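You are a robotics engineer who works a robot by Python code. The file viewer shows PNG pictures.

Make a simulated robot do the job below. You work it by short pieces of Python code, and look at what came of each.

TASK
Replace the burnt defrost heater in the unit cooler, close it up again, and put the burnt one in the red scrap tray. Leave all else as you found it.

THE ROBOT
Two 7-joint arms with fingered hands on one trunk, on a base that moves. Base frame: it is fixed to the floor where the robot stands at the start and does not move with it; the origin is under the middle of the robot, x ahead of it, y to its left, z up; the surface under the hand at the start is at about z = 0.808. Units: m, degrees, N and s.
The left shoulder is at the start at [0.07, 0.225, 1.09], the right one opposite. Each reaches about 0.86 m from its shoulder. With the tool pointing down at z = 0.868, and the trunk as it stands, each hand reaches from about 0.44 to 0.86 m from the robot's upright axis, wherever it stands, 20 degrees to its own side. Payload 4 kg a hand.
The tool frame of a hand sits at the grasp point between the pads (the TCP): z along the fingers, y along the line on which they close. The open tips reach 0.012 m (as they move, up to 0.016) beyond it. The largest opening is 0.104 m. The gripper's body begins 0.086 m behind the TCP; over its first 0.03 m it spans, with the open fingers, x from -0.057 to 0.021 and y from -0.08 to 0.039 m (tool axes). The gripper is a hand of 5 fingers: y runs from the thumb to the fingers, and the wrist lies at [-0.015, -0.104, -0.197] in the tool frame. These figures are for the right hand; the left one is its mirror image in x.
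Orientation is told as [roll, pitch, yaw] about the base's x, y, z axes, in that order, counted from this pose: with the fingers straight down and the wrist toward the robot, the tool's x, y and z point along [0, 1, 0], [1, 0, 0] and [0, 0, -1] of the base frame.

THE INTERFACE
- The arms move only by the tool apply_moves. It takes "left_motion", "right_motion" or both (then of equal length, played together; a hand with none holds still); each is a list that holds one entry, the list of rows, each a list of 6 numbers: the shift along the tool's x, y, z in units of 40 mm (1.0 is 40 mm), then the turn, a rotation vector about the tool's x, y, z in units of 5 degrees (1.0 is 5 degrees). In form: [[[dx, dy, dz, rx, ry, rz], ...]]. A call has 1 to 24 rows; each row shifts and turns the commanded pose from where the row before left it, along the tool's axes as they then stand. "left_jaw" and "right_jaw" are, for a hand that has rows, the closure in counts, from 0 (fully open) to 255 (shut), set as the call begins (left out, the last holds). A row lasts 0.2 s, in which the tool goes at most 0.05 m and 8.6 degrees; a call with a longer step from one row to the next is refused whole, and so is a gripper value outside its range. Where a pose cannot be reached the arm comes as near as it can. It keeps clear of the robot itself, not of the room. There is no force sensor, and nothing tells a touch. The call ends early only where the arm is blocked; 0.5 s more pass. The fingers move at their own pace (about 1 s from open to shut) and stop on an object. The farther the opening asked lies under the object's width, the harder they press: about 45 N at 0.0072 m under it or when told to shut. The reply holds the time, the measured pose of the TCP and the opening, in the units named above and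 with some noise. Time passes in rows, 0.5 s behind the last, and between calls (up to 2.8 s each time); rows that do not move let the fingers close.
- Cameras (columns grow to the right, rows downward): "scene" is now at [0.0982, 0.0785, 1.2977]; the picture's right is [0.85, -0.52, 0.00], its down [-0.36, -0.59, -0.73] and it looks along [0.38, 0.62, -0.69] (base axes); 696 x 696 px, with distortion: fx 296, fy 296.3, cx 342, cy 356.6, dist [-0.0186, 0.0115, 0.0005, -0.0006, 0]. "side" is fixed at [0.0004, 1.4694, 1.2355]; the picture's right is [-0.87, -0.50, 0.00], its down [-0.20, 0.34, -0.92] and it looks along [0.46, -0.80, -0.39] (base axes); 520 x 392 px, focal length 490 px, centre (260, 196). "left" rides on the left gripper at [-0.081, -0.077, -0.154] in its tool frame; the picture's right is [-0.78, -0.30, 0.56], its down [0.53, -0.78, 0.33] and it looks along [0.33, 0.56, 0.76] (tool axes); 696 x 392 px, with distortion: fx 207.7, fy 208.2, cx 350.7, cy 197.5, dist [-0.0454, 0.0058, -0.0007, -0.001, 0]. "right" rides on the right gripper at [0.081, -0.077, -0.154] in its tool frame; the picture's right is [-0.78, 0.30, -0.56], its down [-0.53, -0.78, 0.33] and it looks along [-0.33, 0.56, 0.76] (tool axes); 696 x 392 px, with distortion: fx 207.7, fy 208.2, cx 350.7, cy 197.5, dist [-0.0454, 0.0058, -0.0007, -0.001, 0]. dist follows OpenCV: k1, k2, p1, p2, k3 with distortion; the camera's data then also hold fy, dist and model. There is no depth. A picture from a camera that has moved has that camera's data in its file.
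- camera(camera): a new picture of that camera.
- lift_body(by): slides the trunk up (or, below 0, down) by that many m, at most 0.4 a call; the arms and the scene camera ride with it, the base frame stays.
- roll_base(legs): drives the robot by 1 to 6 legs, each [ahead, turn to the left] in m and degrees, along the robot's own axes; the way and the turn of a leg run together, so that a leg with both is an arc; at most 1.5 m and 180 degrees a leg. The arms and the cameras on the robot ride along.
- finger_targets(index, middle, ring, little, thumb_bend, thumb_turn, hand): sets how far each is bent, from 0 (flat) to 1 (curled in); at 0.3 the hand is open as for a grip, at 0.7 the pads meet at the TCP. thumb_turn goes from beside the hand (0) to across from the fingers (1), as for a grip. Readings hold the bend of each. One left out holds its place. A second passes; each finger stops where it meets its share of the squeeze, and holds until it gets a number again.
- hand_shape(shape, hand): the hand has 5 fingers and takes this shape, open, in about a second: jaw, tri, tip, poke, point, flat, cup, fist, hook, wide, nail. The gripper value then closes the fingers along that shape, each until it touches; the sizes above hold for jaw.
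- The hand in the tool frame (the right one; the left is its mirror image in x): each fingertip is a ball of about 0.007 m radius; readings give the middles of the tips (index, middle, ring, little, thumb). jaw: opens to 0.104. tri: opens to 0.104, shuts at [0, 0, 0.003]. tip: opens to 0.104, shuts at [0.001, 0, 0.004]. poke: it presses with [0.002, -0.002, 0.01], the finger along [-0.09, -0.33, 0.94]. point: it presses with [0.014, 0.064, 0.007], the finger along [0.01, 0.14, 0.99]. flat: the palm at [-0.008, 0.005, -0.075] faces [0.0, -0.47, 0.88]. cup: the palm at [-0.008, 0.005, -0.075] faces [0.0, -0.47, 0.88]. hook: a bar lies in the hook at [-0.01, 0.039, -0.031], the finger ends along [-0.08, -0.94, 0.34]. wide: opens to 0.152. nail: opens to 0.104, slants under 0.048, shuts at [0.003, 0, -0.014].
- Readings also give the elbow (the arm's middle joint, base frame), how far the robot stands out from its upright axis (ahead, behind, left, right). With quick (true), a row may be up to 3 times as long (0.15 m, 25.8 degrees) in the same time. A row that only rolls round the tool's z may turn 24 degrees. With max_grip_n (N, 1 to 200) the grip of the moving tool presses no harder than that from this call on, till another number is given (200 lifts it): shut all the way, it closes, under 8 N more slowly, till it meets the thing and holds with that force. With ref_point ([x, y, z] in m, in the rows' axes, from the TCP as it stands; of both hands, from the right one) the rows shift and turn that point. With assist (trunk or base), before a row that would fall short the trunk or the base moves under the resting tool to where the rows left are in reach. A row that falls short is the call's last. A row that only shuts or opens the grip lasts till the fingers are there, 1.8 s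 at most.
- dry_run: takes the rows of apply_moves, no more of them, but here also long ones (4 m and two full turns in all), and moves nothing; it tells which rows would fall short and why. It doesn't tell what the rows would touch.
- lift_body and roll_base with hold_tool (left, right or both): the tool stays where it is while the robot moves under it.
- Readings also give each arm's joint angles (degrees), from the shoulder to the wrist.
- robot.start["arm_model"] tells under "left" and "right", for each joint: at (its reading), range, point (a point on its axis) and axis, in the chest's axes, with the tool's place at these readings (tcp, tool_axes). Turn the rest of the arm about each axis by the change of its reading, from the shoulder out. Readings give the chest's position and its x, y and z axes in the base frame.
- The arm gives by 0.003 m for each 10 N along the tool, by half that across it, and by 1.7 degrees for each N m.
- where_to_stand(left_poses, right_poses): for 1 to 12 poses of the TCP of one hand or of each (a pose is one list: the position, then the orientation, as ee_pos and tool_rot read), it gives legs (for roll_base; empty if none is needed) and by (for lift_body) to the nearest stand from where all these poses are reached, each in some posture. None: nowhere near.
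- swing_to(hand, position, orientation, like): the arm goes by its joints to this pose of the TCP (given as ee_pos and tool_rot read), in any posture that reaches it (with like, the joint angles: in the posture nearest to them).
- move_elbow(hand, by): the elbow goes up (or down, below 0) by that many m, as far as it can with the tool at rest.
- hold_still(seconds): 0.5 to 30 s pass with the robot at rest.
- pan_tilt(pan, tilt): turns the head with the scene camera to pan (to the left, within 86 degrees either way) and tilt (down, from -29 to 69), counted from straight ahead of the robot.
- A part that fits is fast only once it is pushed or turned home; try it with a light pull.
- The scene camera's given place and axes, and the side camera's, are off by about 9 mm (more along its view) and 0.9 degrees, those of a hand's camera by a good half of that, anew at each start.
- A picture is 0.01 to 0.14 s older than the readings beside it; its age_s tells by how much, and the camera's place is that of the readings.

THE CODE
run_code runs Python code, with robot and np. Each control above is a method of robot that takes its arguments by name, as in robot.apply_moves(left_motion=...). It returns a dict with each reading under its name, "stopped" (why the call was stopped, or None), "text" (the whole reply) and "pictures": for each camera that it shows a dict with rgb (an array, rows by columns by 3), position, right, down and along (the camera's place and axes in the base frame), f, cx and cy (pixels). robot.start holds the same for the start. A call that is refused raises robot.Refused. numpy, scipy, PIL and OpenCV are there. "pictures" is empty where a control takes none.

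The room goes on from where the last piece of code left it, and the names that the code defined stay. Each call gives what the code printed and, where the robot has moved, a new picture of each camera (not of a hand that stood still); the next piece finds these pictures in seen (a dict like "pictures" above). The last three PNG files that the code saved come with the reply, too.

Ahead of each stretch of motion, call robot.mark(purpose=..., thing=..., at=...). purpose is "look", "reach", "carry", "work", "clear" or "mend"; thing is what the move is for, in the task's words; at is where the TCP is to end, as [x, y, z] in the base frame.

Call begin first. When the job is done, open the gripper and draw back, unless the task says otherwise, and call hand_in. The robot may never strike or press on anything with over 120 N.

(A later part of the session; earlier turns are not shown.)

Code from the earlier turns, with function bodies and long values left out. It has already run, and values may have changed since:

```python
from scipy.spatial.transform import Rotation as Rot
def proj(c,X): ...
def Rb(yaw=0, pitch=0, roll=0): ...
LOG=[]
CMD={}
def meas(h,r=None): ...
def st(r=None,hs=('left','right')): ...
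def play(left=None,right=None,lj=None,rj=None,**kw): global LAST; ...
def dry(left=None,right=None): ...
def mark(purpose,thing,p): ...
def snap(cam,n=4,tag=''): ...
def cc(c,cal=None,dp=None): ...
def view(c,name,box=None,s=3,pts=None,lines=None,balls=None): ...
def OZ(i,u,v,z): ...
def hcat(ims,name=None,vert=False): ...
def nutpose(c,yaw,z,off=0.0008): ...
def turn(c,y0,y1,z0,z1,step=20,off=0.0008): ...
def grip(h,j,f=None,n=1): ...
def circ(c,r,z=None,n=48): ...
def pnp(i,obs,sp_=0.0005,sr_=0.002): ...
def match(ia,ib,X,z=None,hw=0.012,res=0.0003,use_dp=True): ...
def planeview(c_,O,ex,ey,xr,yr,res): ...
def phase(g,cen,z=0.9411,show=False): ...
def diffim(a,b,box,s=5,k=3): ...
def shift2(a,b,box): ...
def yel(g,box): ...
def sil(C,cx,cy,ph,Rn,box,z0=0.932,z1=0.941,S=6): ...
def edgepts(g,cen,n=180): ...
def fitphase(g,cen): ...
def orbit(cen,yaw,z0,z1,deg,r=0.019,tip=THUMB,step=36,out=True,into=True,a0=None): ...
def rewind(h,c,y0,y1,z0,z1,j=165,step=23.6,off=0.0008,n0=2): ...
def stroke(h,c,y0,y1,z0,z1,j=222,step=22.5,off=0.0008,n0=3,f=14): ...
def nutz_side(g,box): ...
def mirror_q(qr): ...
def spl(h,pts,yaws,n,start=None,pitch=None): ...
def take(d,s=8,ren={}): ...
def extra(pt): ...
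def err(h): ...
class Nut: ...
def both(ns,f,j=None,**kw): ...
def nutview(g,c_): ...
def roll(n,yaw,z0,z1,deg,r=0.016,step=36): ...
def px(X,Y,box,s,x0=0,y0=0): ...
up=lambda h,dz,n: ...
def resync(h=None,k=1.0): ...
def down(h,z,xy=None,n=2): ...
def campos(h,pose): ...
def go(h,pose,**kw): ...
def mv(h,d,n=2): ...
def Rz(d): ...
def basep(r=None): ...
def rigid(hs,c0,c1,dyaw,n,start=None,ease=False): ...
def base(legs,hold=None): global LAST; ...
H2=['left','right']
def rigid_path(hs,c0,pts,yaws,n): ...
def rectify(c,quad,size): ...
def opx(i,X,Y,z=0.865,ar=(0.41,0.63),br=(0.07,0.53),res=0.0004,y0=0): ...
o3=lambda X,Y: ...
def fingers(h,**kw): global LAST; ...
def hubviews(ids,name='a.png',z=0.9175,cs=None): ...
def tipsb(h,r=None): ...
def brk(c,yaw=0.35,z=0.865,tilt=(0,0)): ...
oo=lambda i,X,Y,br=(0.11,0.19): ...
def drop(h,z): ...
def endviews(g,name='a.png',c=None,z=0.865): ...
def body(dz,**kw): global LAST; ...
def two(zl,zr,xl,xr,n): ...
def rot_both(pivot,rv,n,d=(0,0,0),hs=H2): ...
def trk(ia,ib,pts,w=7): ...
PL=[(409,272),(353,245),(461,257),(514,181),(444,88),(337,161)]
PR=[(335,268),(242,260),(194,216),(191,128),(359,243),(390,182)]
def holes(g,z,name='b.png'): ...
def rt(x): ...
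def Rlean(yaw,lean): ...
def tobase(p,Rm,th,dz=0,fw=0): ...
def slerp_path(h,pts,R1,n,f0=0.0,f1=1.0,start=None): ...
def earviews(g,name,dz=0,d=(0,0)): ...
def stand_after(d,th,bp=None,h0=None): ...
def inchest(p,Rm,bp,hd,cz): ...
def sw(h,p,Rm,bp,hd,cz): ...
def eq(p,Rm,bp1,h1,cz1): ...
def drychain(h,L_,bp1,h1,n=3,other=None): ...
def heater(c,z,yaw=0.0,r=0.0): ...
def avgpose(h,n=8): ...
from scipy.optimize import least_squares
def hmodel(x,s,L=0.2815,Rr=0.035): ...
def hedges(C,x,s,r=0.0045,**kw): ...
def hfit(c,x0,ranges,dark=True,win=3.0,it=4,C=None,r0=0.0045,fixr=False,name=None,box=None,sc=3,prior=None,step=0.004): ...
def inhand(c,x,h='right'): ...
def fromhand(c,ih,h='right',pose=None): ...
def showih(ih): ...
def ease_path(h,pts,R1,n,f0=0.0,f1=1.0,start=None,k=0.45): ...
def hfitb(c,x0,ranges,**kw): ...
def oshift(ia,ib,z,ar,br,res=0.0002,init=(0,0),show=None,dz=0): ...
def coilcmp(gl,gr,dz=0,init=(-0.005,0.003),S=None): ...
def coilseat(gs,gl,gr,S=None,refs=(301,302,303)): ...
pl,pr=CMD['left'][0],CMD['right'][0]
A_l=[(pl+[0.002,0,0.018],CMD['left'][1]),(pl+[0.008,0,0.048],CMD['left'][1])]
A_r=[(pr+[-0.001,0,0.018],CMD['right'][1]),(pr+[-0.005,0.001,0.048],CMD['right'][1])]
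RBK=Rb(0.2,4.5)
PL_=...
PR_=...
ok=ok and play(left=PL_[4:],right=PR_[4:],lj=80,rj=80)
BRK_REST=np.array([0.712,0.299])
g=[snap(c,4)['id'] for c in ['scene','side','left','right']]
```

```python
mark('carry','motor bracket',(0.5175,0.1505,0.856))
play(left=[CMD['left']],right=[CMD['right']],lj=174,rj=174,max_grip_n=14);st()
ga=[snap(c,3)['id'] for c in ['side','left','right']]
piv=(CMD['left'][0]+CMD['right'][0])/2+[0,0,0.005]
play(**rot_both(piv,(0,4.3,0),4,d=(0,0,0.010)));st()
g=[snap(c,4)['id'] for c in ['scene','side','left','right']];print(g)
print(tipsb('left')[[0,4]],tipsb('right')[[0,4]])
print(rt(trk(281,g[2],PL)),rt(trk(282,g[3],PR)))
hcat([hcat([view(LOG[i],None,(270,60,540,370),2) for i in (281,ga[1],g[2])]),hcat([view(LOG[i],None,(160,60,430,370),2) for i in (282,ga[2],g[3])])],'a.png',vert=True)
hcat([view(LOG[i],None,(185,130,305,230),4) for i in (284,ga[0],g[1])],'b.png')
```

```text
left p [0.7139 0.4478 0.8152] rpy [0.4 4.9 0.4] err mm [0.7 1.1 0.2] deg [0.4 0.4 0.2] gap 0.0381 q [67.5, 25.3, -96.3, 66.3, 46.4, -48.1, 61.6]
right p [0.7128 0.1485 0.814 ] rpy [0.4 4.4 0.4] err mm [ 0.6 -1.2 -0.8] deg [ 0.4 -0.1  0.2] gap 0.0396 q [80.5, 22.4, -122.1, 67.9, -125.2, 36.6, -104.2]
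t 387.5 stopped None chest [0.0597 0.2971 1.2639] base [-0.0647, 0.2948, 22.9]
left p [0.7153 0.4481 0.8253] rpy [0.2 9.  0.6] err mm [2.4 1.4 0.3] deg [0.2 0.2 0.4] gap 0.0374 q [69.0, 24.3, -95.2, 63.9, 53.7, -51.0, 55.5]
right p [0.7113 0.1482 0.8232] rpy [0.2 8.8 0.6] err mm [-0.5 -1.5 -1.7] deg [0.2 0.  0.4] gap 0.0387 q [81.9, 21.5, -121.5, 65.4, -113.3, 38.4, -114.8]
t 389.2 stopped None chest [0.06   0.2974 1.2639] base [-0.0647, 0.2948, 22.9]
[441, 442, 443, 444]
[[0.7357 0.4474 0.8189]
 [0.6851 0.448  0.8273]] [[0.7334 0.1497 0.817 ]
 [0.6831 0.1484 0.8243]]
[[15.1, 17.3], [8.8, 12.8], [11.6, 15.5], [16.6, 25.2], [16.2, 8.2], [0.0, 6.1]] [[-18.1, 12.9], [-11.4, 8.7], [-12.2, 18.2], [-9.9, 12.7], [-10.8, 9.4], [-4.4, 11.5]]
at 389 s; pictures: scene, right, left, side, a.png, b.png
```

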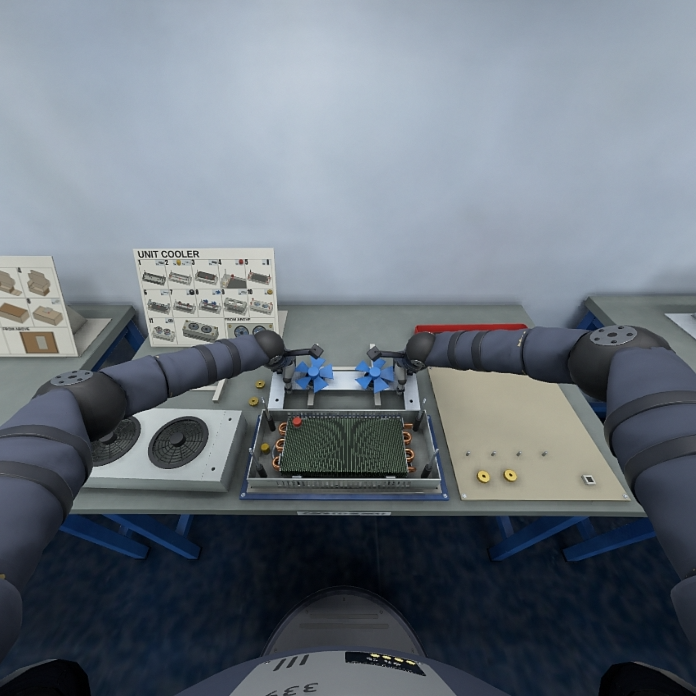

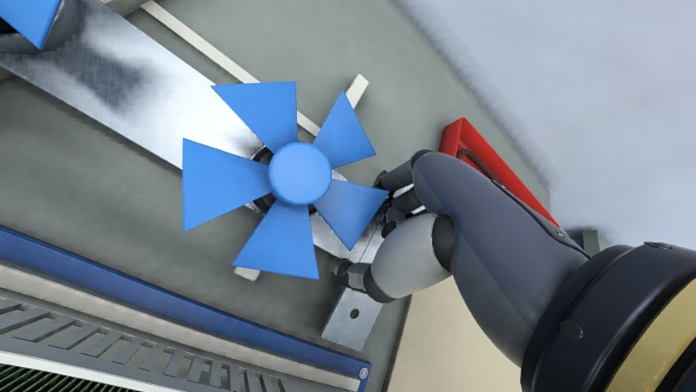

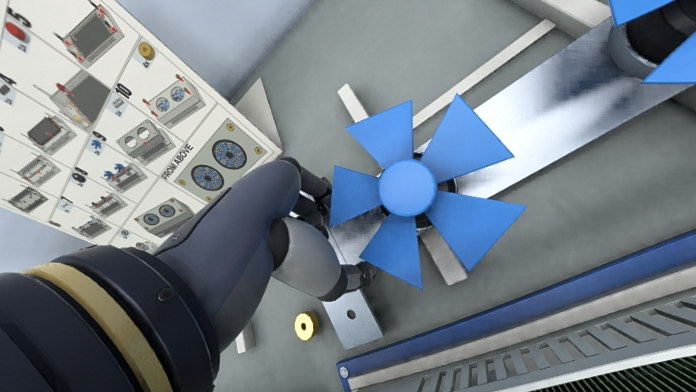

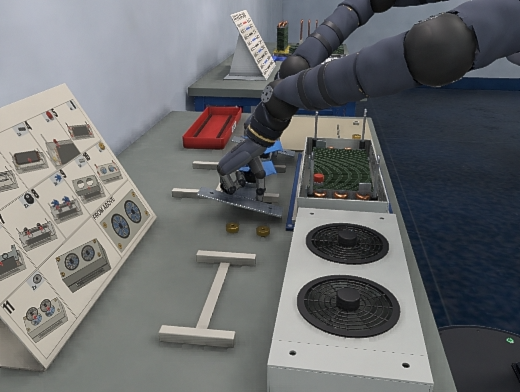

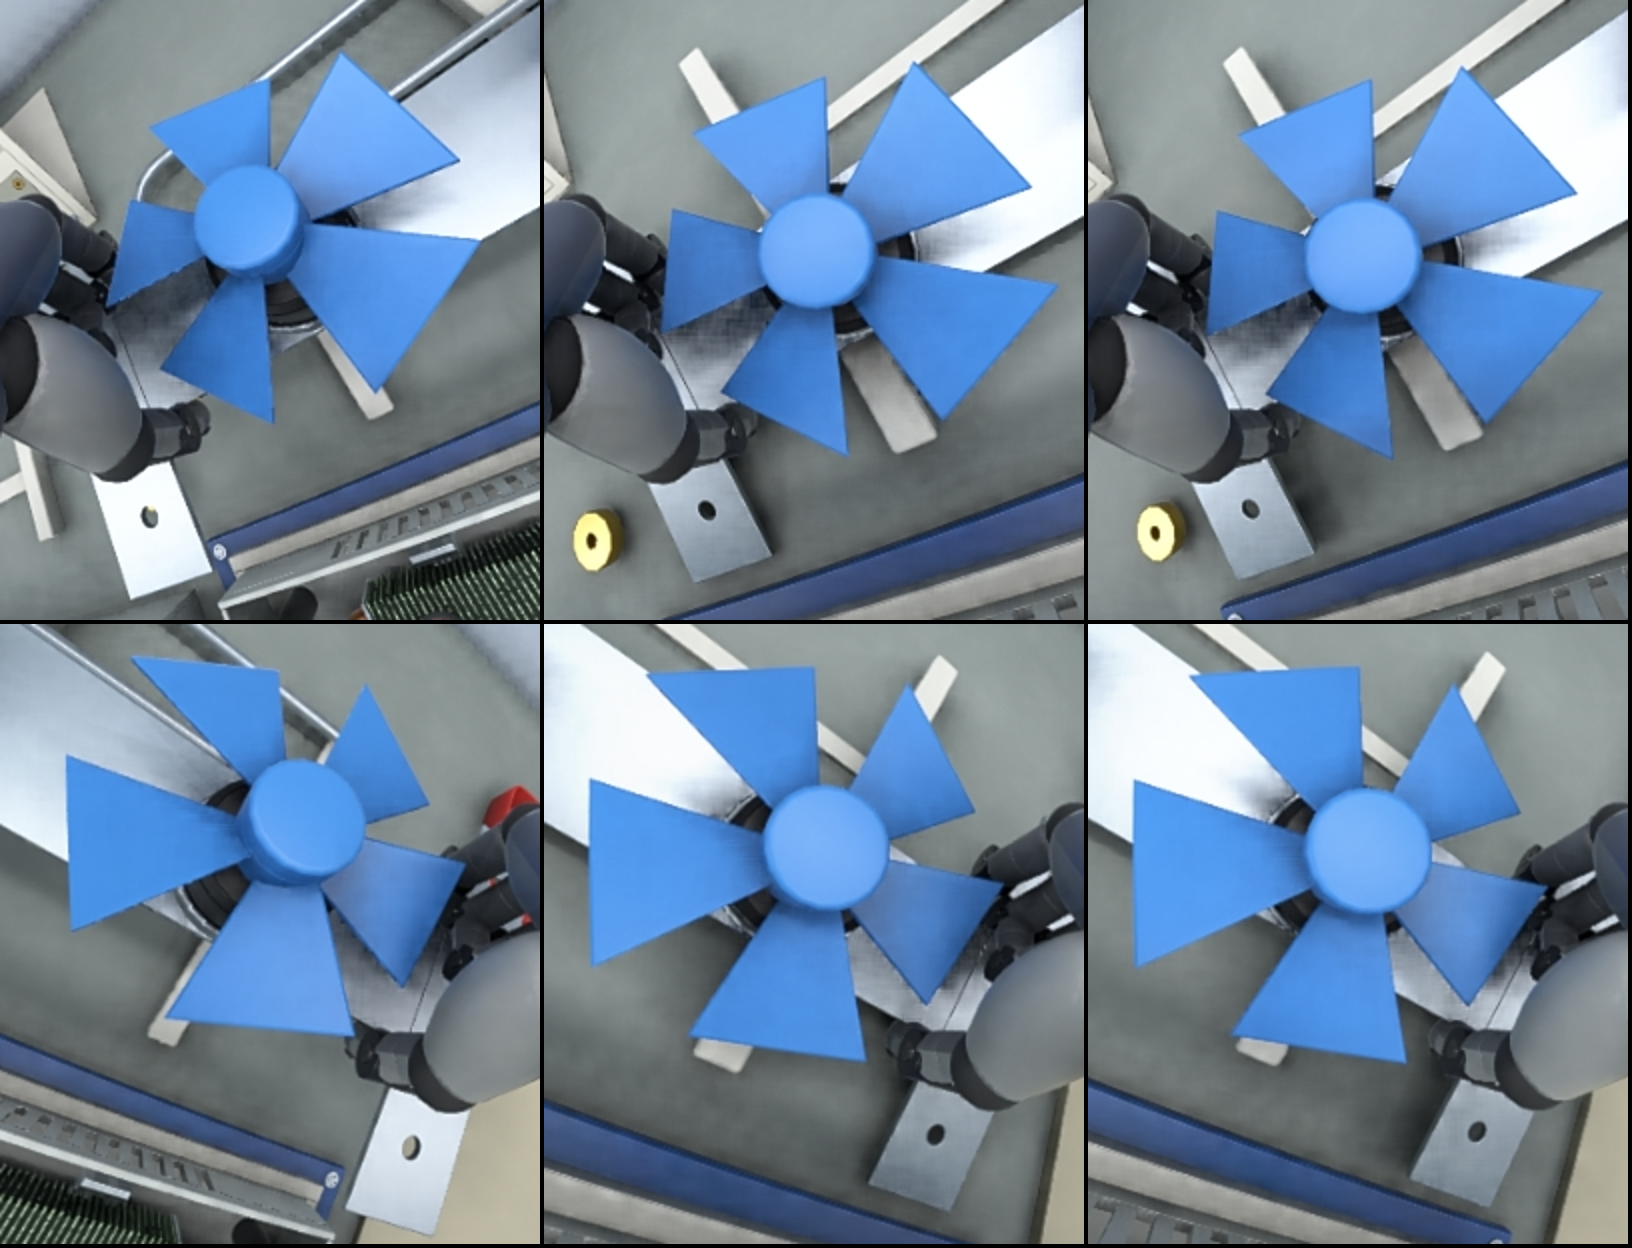

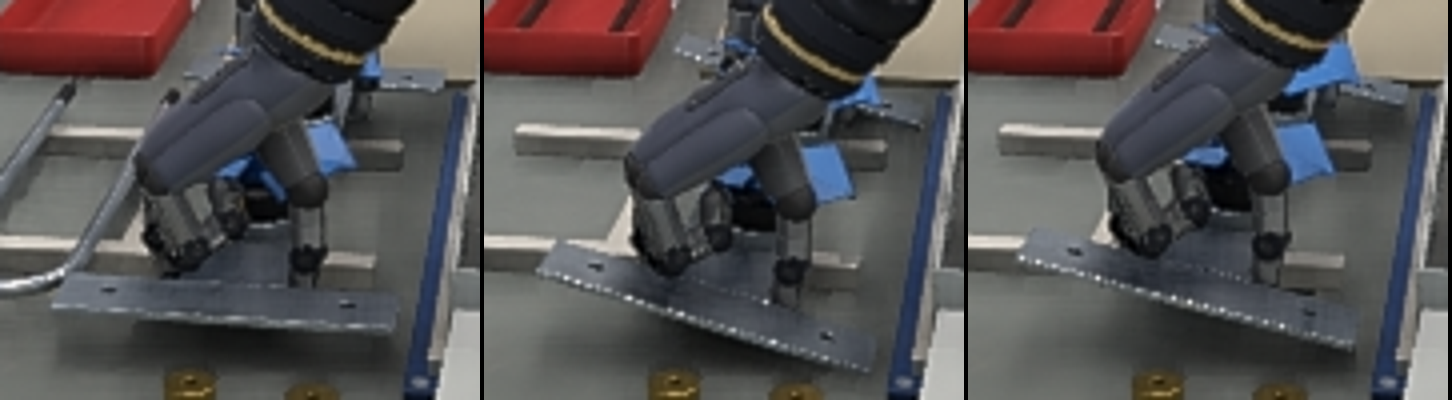

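```python
def pfit(obs,x0):
    def f(x):
        Q=Rot.from_euler('xyz',x[3:],degrees=True).as_matrix();o=[]
        for i,P_,uv in obs: o+=list(proj(cc(LOG[i]),Q@np.array(P_)+x[:3])[0]-uv)
        return np.array(o)
    R_=least_squares(f,x0,x_scale=[.001]*3+[.3]*3);print('plate',R_.x[:3].round(4),R_.x[3:].round(2),'res',R_.fun.round(1));return R_.x
def px(X,Y,box,s,ox=0,oy=0): return np.array([(X-ox+0.5)/s-0.5+box[0],(Y-oy+0.5)/s-0.5+box[1]])
bl=(270,60);br_=(160,60);bs=(185,130)
obs=[(443,(-.06,.178,0),px(1251,509,bl,2,1088)),(443,(-.085,.16,0),px(1313,553,bl,2,1088)),(443,(-.085,.2,0),px(1240,578,bl,2,1088)),(443,(0,.08,.0525),px(1364,256,bl,2,1088)),
(444,(-.06,-.178,0),px(1477,1132,br_,2,1088,624)),(444,(-.085,-.16,0),px(1411,1177,br_,2,1088,624)),(444,(-.085,-.2,0),px(1487,1205,br_,2,1088,624)),(444,(0,-.08,.0525),px(1369,850,br_,2,1088,624)),
(442,(.06,.178,0),px(1074,251,bs,4,968)),(442,(-.06,.178,0),px(1309,313,bs,4,968))]
xp=pfit(obs,np.array([0.711,0.298,0.83,0,-12,0]))
Q=Rot.from_euler('xyz',xp[3:],degrees=True).as_matrix()
for h in H2: print(h,((tipsb(h)-xp[:3])@Q*1000).round(1))
L_=brk(xp[:2],yaw=xp[5],z=xp[2],tilt=xp[3:5])
hcat([view(LOG[443],None,(290,150,430,360),4.5,lines=L_,balls=tipsb('left')[[0,4]]),view(LOG[444],None,(280,140,420,360),4.5,lines=L_,balls=tipsb('right')[[0,4]])],'a.png')
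view(LOG[442],'b.png',(190,160,295,225),12,lines=L_[:5],balls=tipsb('left')[[0,1,4]])
```

```text
plate [0.7156 0.2981 0.8382] [ -0.18 -13.76  -0.23] res [ 0.2 -0.5  2.  -0.1 -0.4  0.5 -2.4  0.2 -0.1 -0.7 -1.7 -0.1  0.7  0.4  1.2  1.2  0.3 -0.4  0.   0.5]
left [[ 14.4 149.4 -22.9]
 [ 15.7 157.8  42.5]
 [ 18.3 174.8  50.8]
 [ 17.2 186.7  56.2]
 [-32.8 149.9  -2.7]]
right [[  12.9 -148.2  -25.4]
 [  13.4 -158.8   40.4]
 [  15.1 -174.8   48.2]
 [  15.  -187.7   52.5]
 [ -34.3 -149.7   -6.4]]
at 389 s; pictures: a.png, b.png
```

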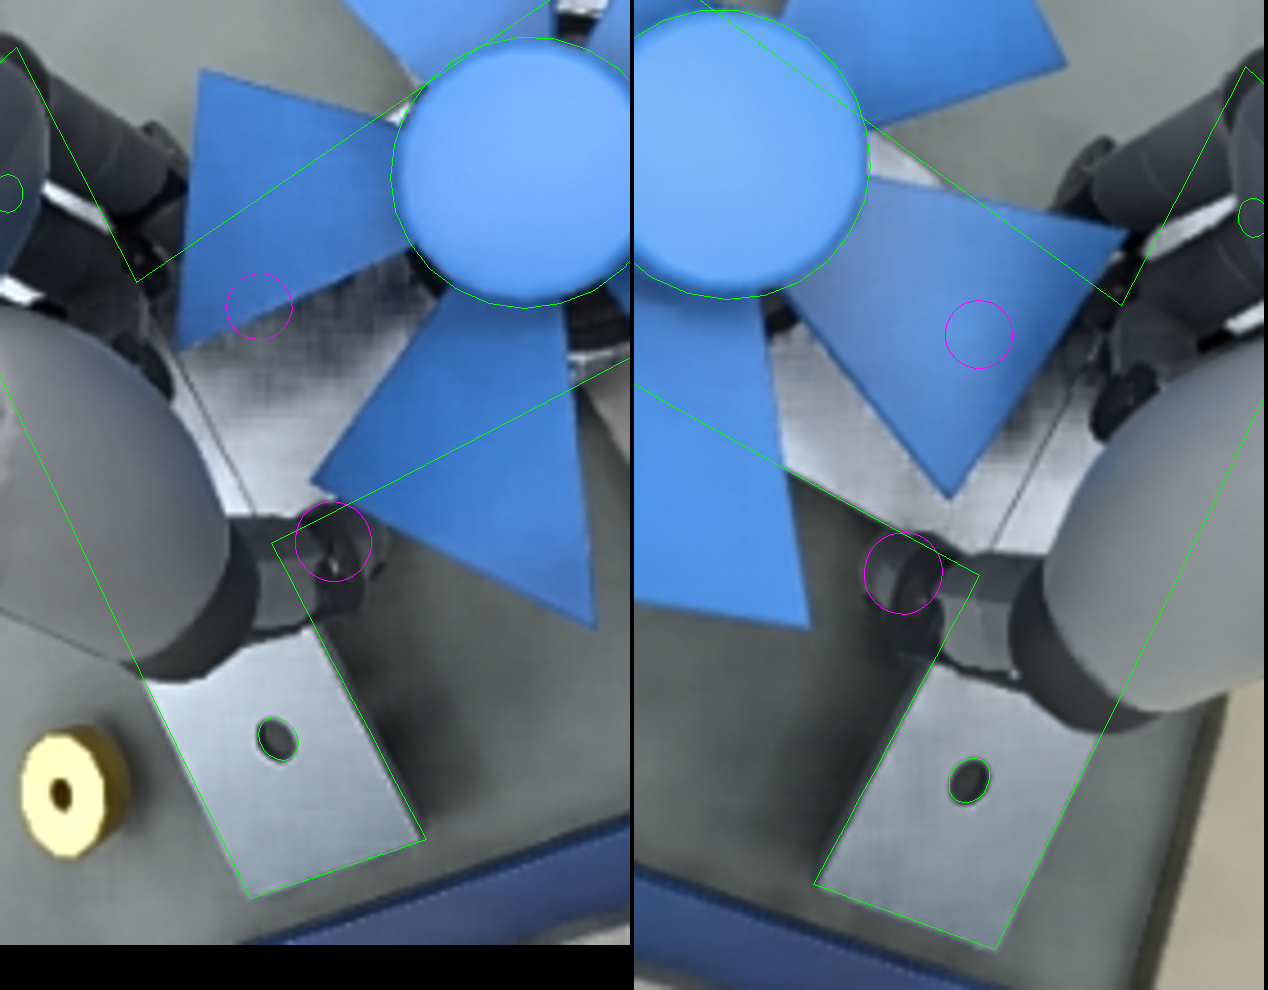

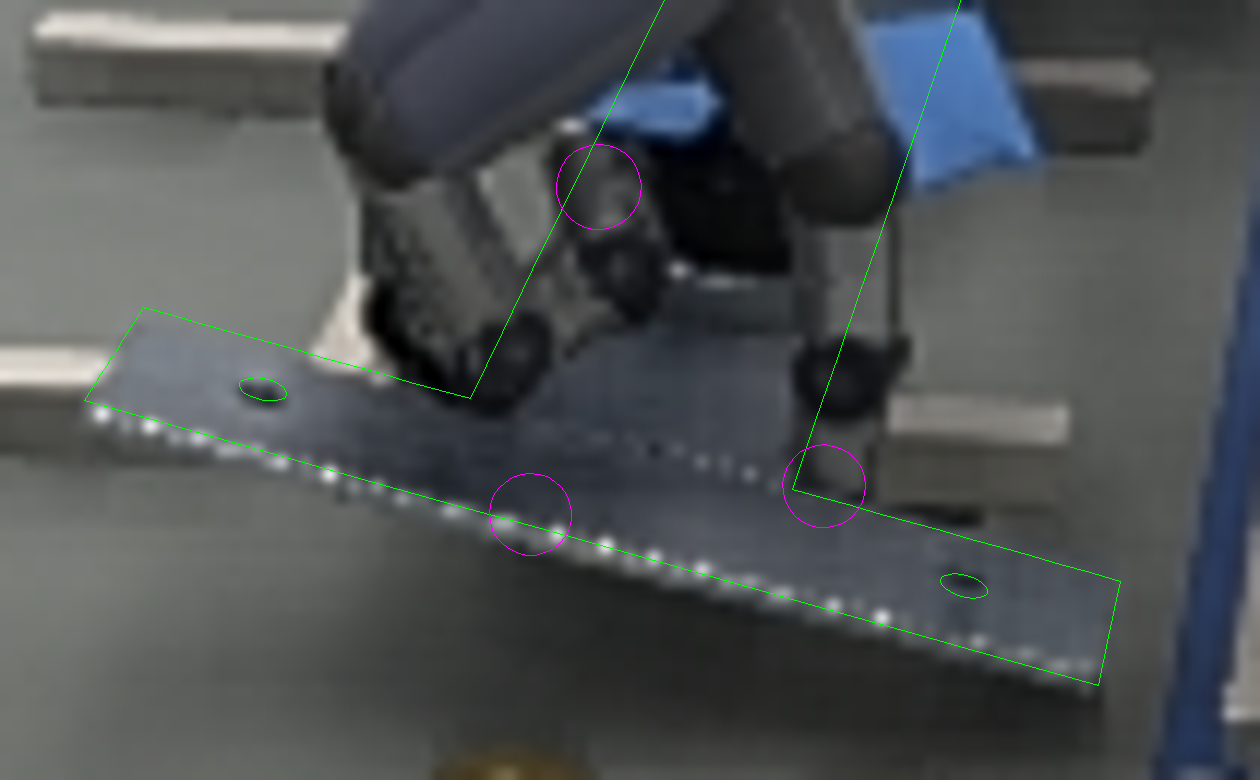

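```python
P=rot_both(xp[:3],(0,13.7,0),6,d=(-0.002,0,-0.002))
r=dry(**P)
if 'every row is in reach' in r['text']:
    play(**P);st()
    g2=[snap(c,4)['id'] for c in ['scene','side','left','right']];print(g2)
    PL2=[(421,288),(359,257),(470,272),(526,205),(457,93),(346,126)];PR2=[(318,280),(234,274),(184,231),(184,139),(349,251),(388,191)]
    print(rt(trk(443,g2[2],PL2)),rt(trk(444,g2[3],PR2)))
    hcat([view(LOG[i],None,(185,130,305,230),5) for i in (442,g2[1])],'b.png')
```

```text
every row is in reach
left fingertips at the last pose, as now bent (base frame): [[0.498, 0.693, 0.814], [0.496, 0.702, 0.879], [0.491, 0.718, 0.887], [0.486, 0.729, 0.893], [0.454, 0.676, 0.833]]
right fingertips at the last pose, as now bent (base frame): [[0.613, 0.421, 0.812], [0.616, 0.412, 0.879], [0.624, 0.397, 0.886], [0.629, 0.386, 0.89], [0.569, 0.402, 0.832]]
left p [0.7094 0.447  0.8241] rpy [ 0.4 22.9  0.7] err mm [1.6 0.3 0.1] deg [0.3 0.4 0.4] gap 0.0371 q [69.4, 16.7, -91.1, 47.1, 70.8, -59.8, 36.3]
right p [0.7081 0.1484 0.8232] rpy [ 0.5 22.4  0.8] err mm [ 1.4 -1.3 -0.9] deg [ 0.4 -0.1  0.4] gap 0.0381 q [78.3, 16.1, -114.5, 48.9, -89.8, 49.5, -142.1]
t 390.9 stopped None chest [0.0603 0.2974 1.2639] base [-0.0647, 0.2948, 22.9]
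[445, 446, 447, 448]
[[0.3, -0.7], [1.0, -0.6], [-0.1, -1.2], [-0.5, -2.0], [-1.5, -2.0], [-1.1, -0.6]] [[0.4, 0.0], [21.9, 4.1], [0.9, 0.6], [0.6, 0.8], [0.4, -0.6], [0.4, 0.2]]
at 391 s; pictures: scene, right, left, side, b.png
```

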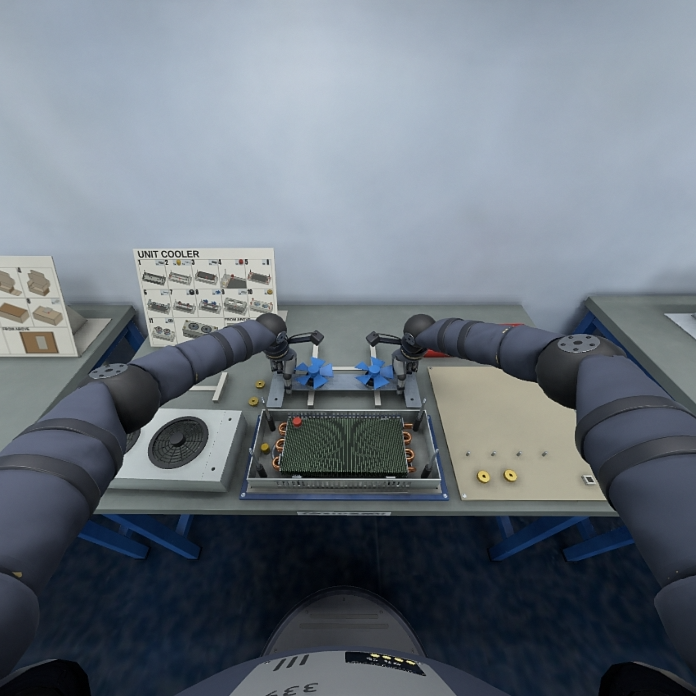

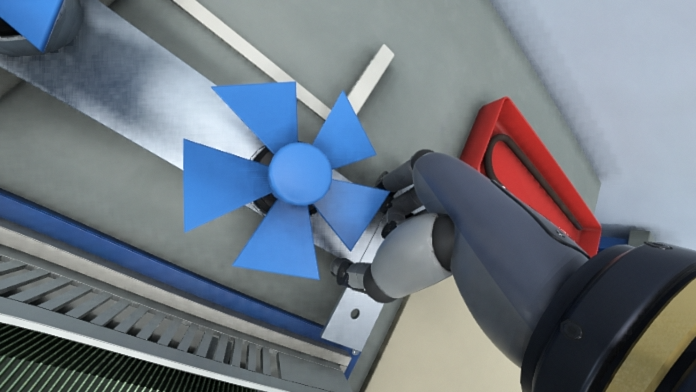

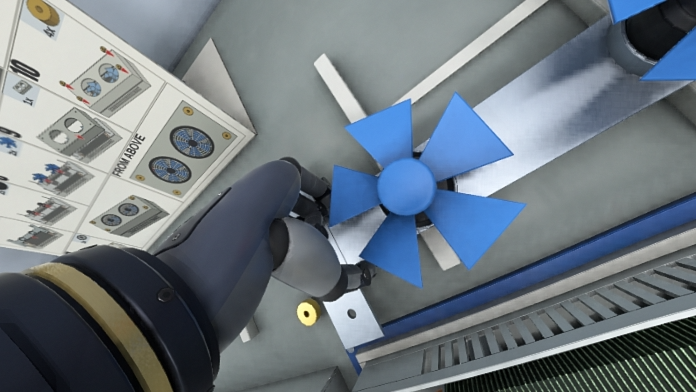

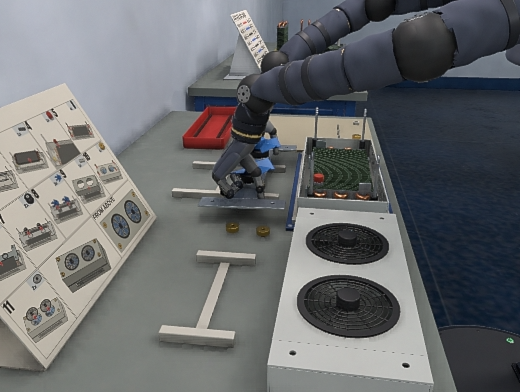

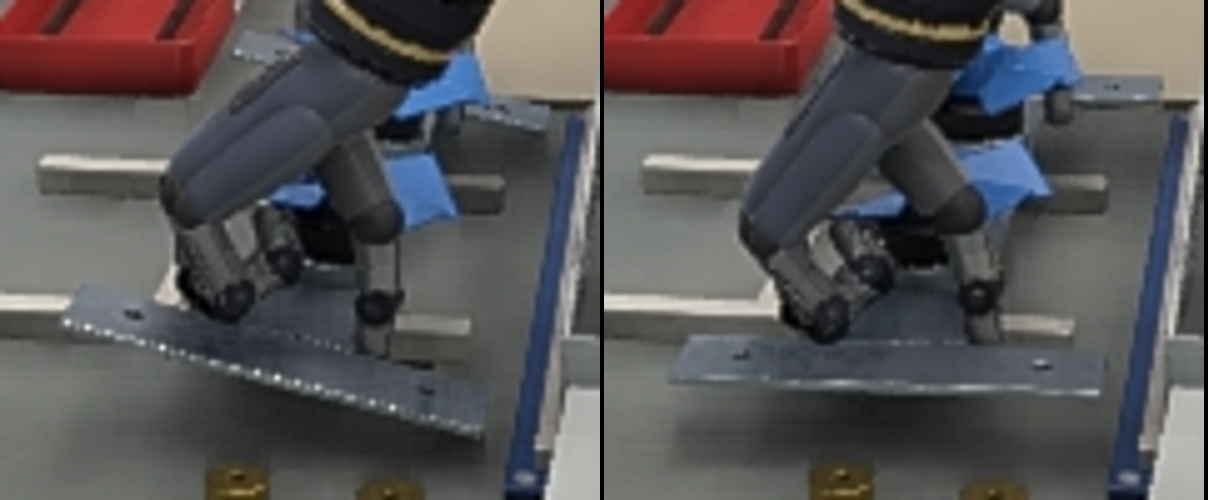

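```python
obs=[(446,(.06,.178,0),px(741,355,bs,5,604)),(446,(-.06,.178,0),px(1041,364,bs,5,604)),(446,(-.06,-.178,0),px(1116,86,bs,5,604))]
def holec(i,guess,R=7):
    c=LOG[i];G=c['rgb'].astype(float).mean(2);u,v=[int(round(t)) for t in guess]
    S_=G[v-R:v+R+1,u-R:u+R+1];bg=np.median(np.r_[S_[0],S_[-1],S_[:,0],S_[:,-1]]);w=np.clip(abs(S_-bg)/max(1,abs(S_-bg).max())*2-0.5,0,1)
    Y,X=np.mgrid[v-R:v+R+1,u-R:u+R+1];return np.array([(w*X).sum(),(w*Y).sum()])/w.sum()
obs+=[(447,(-.06,.178,0),holec(447,(352,314))),(448,(-.06,-.178,0),holec(448,(355,314))),(447,(0,.08,.0525),np.array([407.2,186.8])),(448,(0,-.08,.0525),np.array([300.9,173.2]))]
xp=pfit(obs,np.array([0.713,0.298,0.836,0,0,0]))
Q=Rot.from_euler('xyz',xp[3:],degrees=True).as_matrix()
L_=brk(xp[:2],yaw=xp[5],z=xp[2],tilt=xp[3:5])
st_=[np.array([xp[:3]+Q@[0.06+d,0.178,0],xp[:3]+Q@[0.06+d,0.178,0]+[0,0,0.08]]) for d in(-0.003,0.003)]
view(LOG[446],'b.png',(195,120,290,215),12,lines=L_[:5]+st_,balls=tipsb('left')[[0,1,2,3,4]])
for h in H2: print(h,((tipsb(h)-xp[:3])@Q*1000).round(1),((meas(h)[0]-xp[:3])*1000).round(1))
stR=[np.array([xp[:3]+Q@[0.06,-0.178,0],xp[:3]+Q@[0.06,-0.178,0]+[0,0,0.08]])];stL=[np.array([xp[:3]+Q@[0.06,0.178,0],xp[:3]+Q@[0.06,0.178,0]+[0,0,0.08]])]
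hcat([view(LOG[447],None,(230,120,370,280),5,lines=stL),view(LOG[448],None,(340,120,480,280),5,lines=stR)],'a.png')
```

```text
plate [0.713  0.2979 0.8349] [0.04 0.26 0.43] res [ 1.2 -0.5  1.3  0.5 -0.8  0.8  1.   0.   0.  -0.1 -2.9 -0.3  0.8  1.7]
left [[ 15.9 148.2 -21.9]
 [ 19.4 157.4  44.5]
 [ 20.  173.8  51.7]
 [ 19.  185.8  57. ]
 [-30.2 147.3  -2.2]] [ -3.6 149.1 -10.8]
right [[  14.  -149.6  -22.9]
 [  14.2 -158.6   43.1]
 [  15.6 -174.6   51. ]
 [  15.4 -187.5   55.3]
 [ -33.1 -149.2   -4. ]] [  -4.8 -149.6  -11.7]
at 391 s; pictures: b.png, a.png
```

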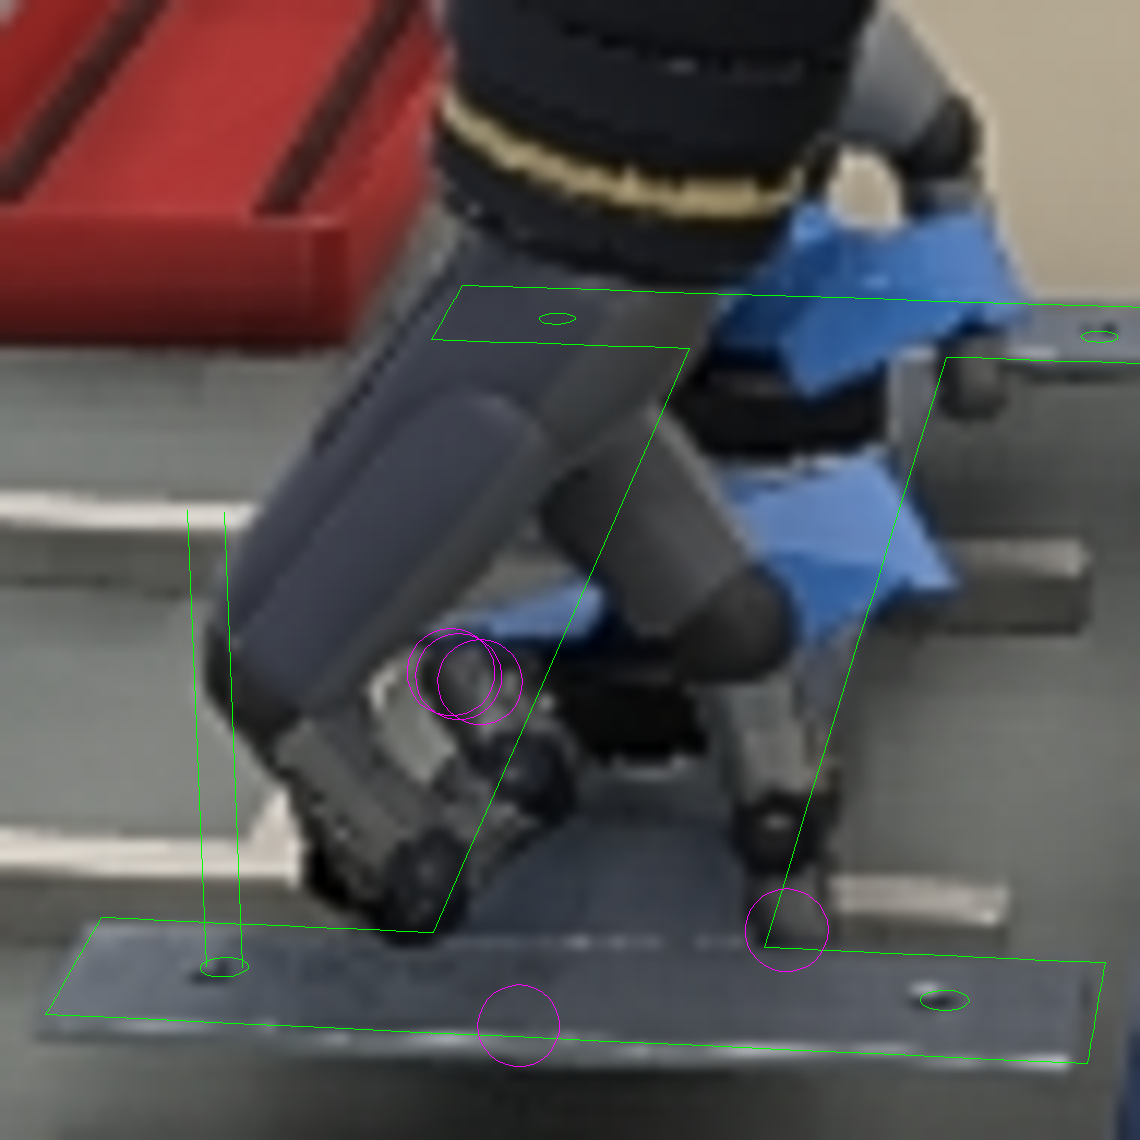

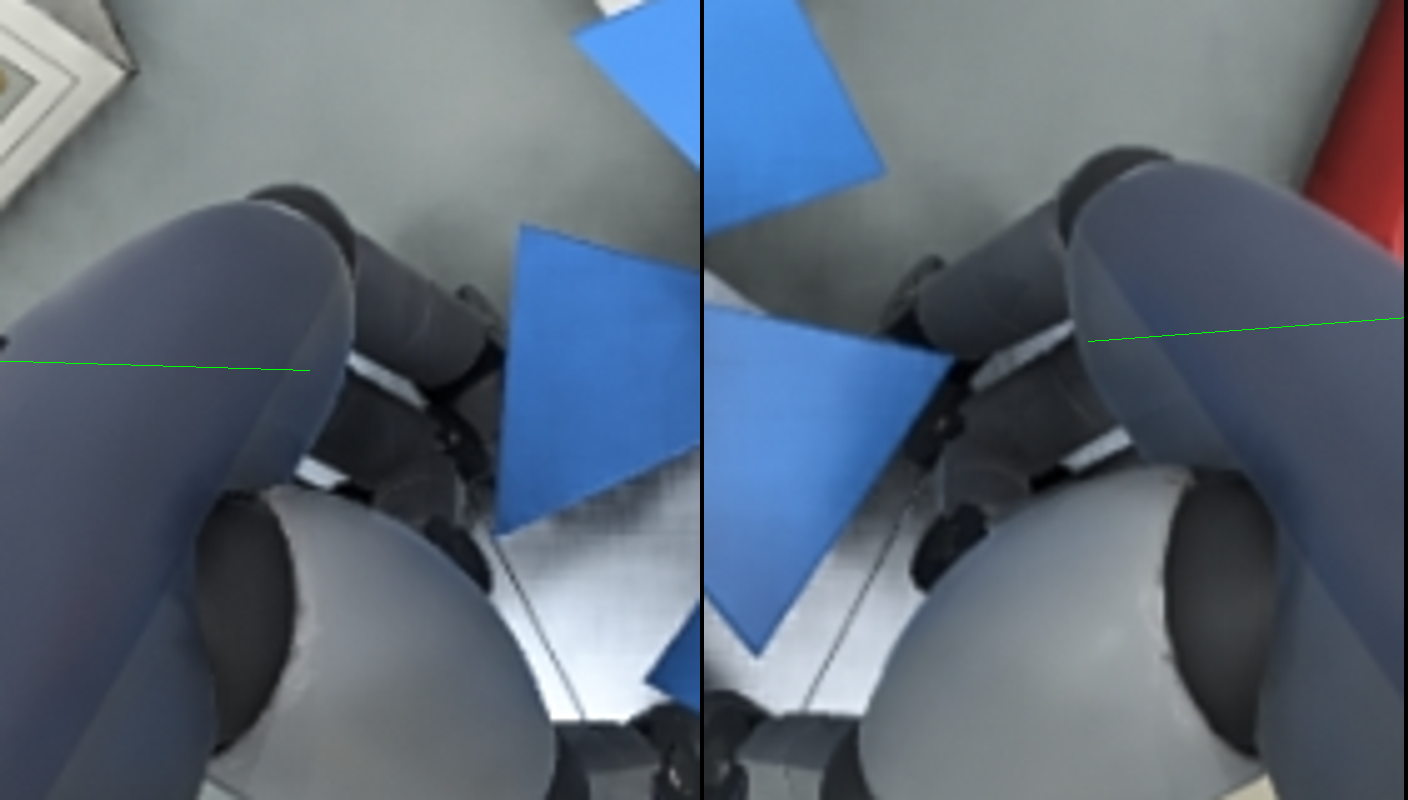

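```python
body(0.128)
ga=[snap(c,3)['id'] for c in ['left','right']]
print(rt(trk(447,ga[0],PL2)),rt(trk(448,ga[1],PR2)))
c0=np.r_[xp[:2],0.963]
P=rigid_path(H2,c0,[(0.5193,0.2985,0.963)],[0.35-xp[5]],16)
r=dry(**P)
if 'every row is in reach' in r['text']:
    play(**P);st()
    g=[snap(c,5)['id'] for c in ['scene','side','left','right']];print(g)
    print(rt(trk(447,g[2],PL2)),rt(trk(448,g[3],PR2)))
    view(LOG[g[1]],'b.png',(280,70,420,210),7)
    holes(g,0.962,'a.png')
```

```text
[[-0.5, -0.3], [-0.4, -0.1], [-0.4, -0.2], [-0.5, -0.3], [-0.5, 0.0], [-0.4, -0.3]] [[0.2, -0.4], [-0.1, -0.6], [-1.4, 1.4], [-0.0, -0.8], [0.1, -0.2], [0.3, -0.5]]
every row is in reach
left fingertips at the last pose, as now bent (base frame): [[0.32, 0.619, 0.942], [0.318, 0.627, 1.007], [0.312, 0.643, 1.016], [0.308, 0.654, 1.021], [0.277, 0.601, 0.961]]
right fingertips at the last pose, as now bent (base frame): [[0.434, 0.345, 0.94], [0.438, 0.337, 1.006], [0.446, 0.321, 1.013], [0.451, 0.311, 1.017], [0.392, 0.327, 0.958]]
left p [0.5144 0.4464 0.9534] rpy [-0.1 22.7  0.6] err mm [ 0.1 -0.9  1.4] deg [-0.2  0.2  0.5] gap 0.0367 q [67.8, 41.0, -99.9, 104.0, 52.0, -66.6, 74.0]
right p [0.5153 0.1488 0.9519] rpy [ 0.4 22.2  0.7] err mm [ 2.4 -1.4 -0.2] deg [ 0.3 -0.3  0.4] gap 0.0383 q [85.1, 36.1, -123.7, 104.7, -122.9, 53.0, -95.5]
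t 396.6 stopped None chest [0.0593 0.2969 1.3871] base [-0.0647, 0.2948, 22.9]
[451, 452, 453, 454]
[[-0.1, -1.4], [-0.8, -0.5], [-0.6, -1.4], [-1.3, -0.2], [-0.1, 0.6], [0.5, -0.2]] [[0.2, -0.4], [0.2, -0.5], [0.4, 0.2], [0.3, -0.0], [0.3, 0.0], [0.2, -0.2]]
at 397 s; pictures: scene, right, left, side, b.png, a.png
```

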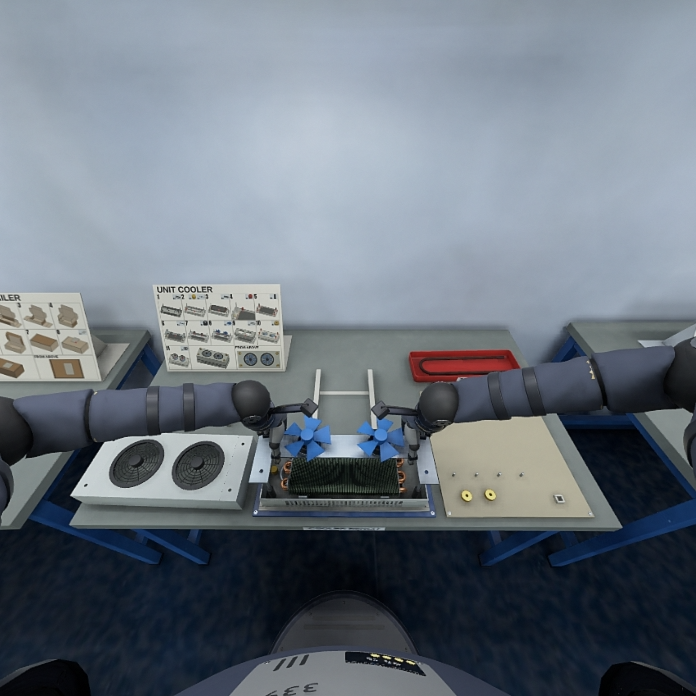

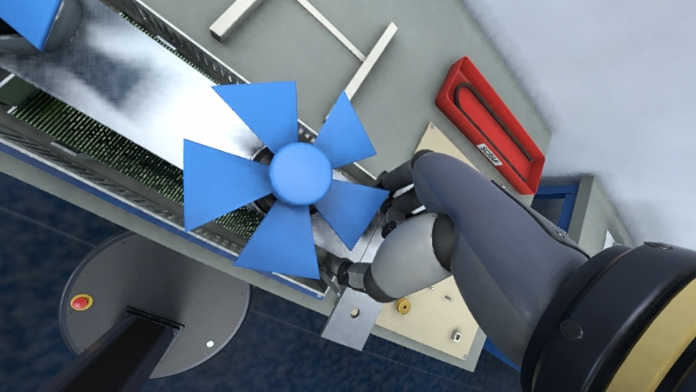

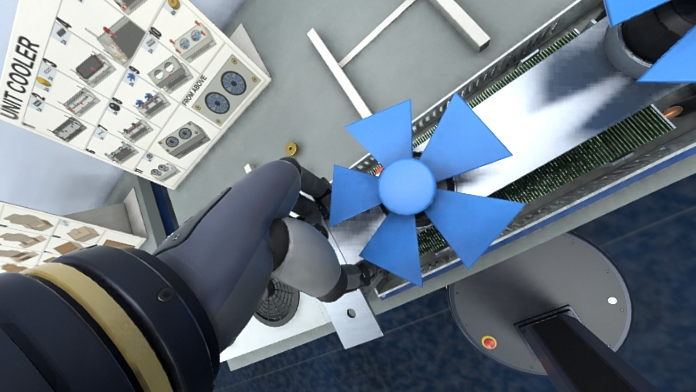

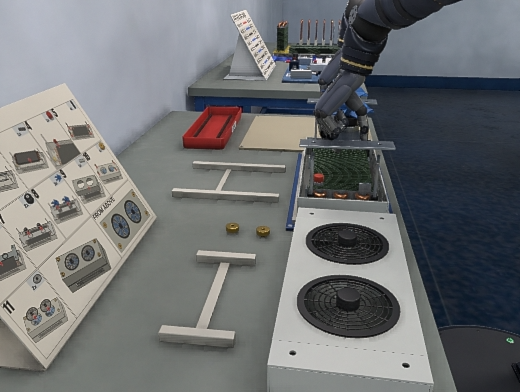

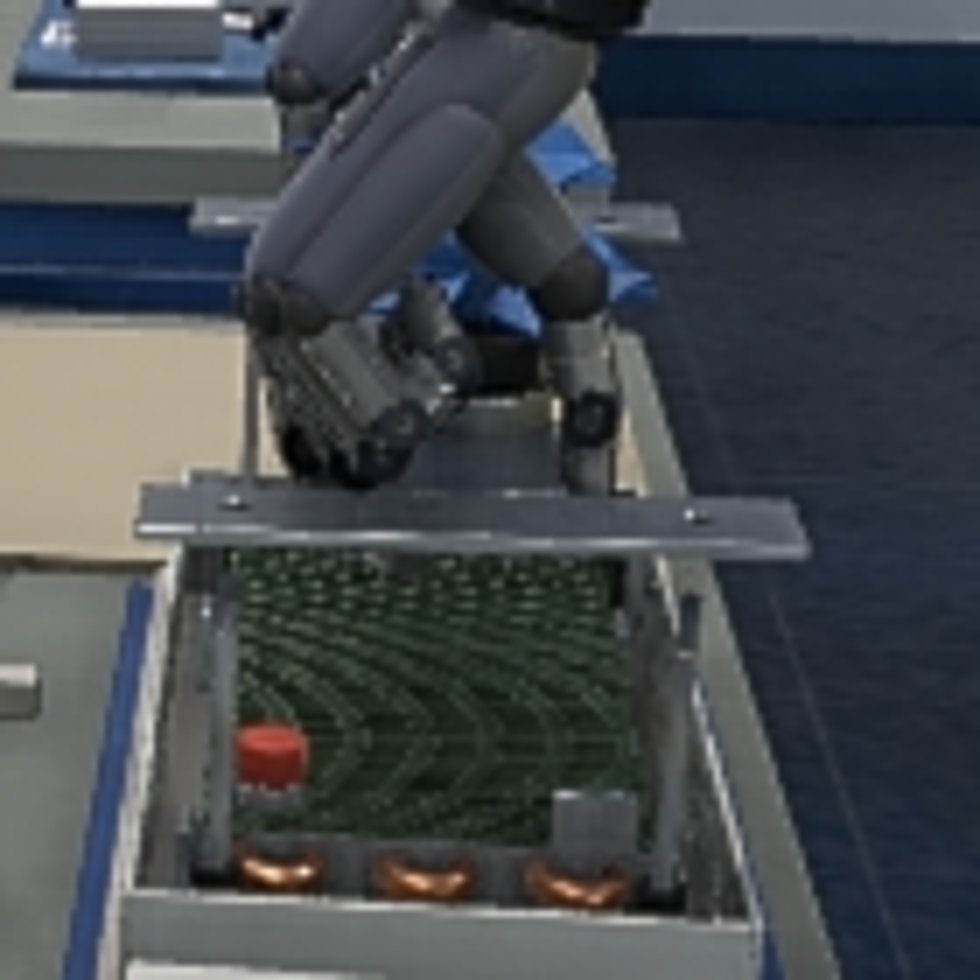

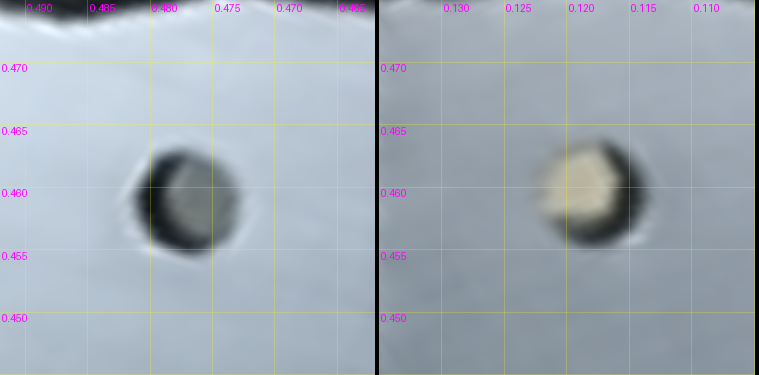

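```python
ps=[robot.camera(camera='left')['pictures']['left']['position'] for i in range(5)];print(np.array(ps))
STUD=dict(FR=(0.460,0.120),BR=(0.580,0.1205),FL=(0.4585,0.4765),BL=(0.5785,0.477))
def studlines(z0=0.862,z1=0.964): return [np.array([[*v,z0],[*v,z1]]) for v in STUD.values()]
view(LOG[452],'b.png',(295,130,400,205),12,lines=studlines())
hcat([view(LOG[453],None,(330,240,410,350),8,lines=studlines()),view(LOG[454],None,(295,240,375,350),8,lines=studlines())],'a.png')
hcat([view(LOG[451],None,(245,450,295,520),10,lines=studlines()),view(LOG[451],None,(395,450,445,520),10,lines=studlines())],'c.png')
```

```text
[[0.3226 0.5315 1.1248]
 [0.3226 0.5315 1.1248]
 [0.3226 0.5315 1.1248]
 [0.3226 0.5315 1.1248]
 [0.3226 0.5315 1.1248]]
at 397 s; pictures: b.png, a.png, c.png
```

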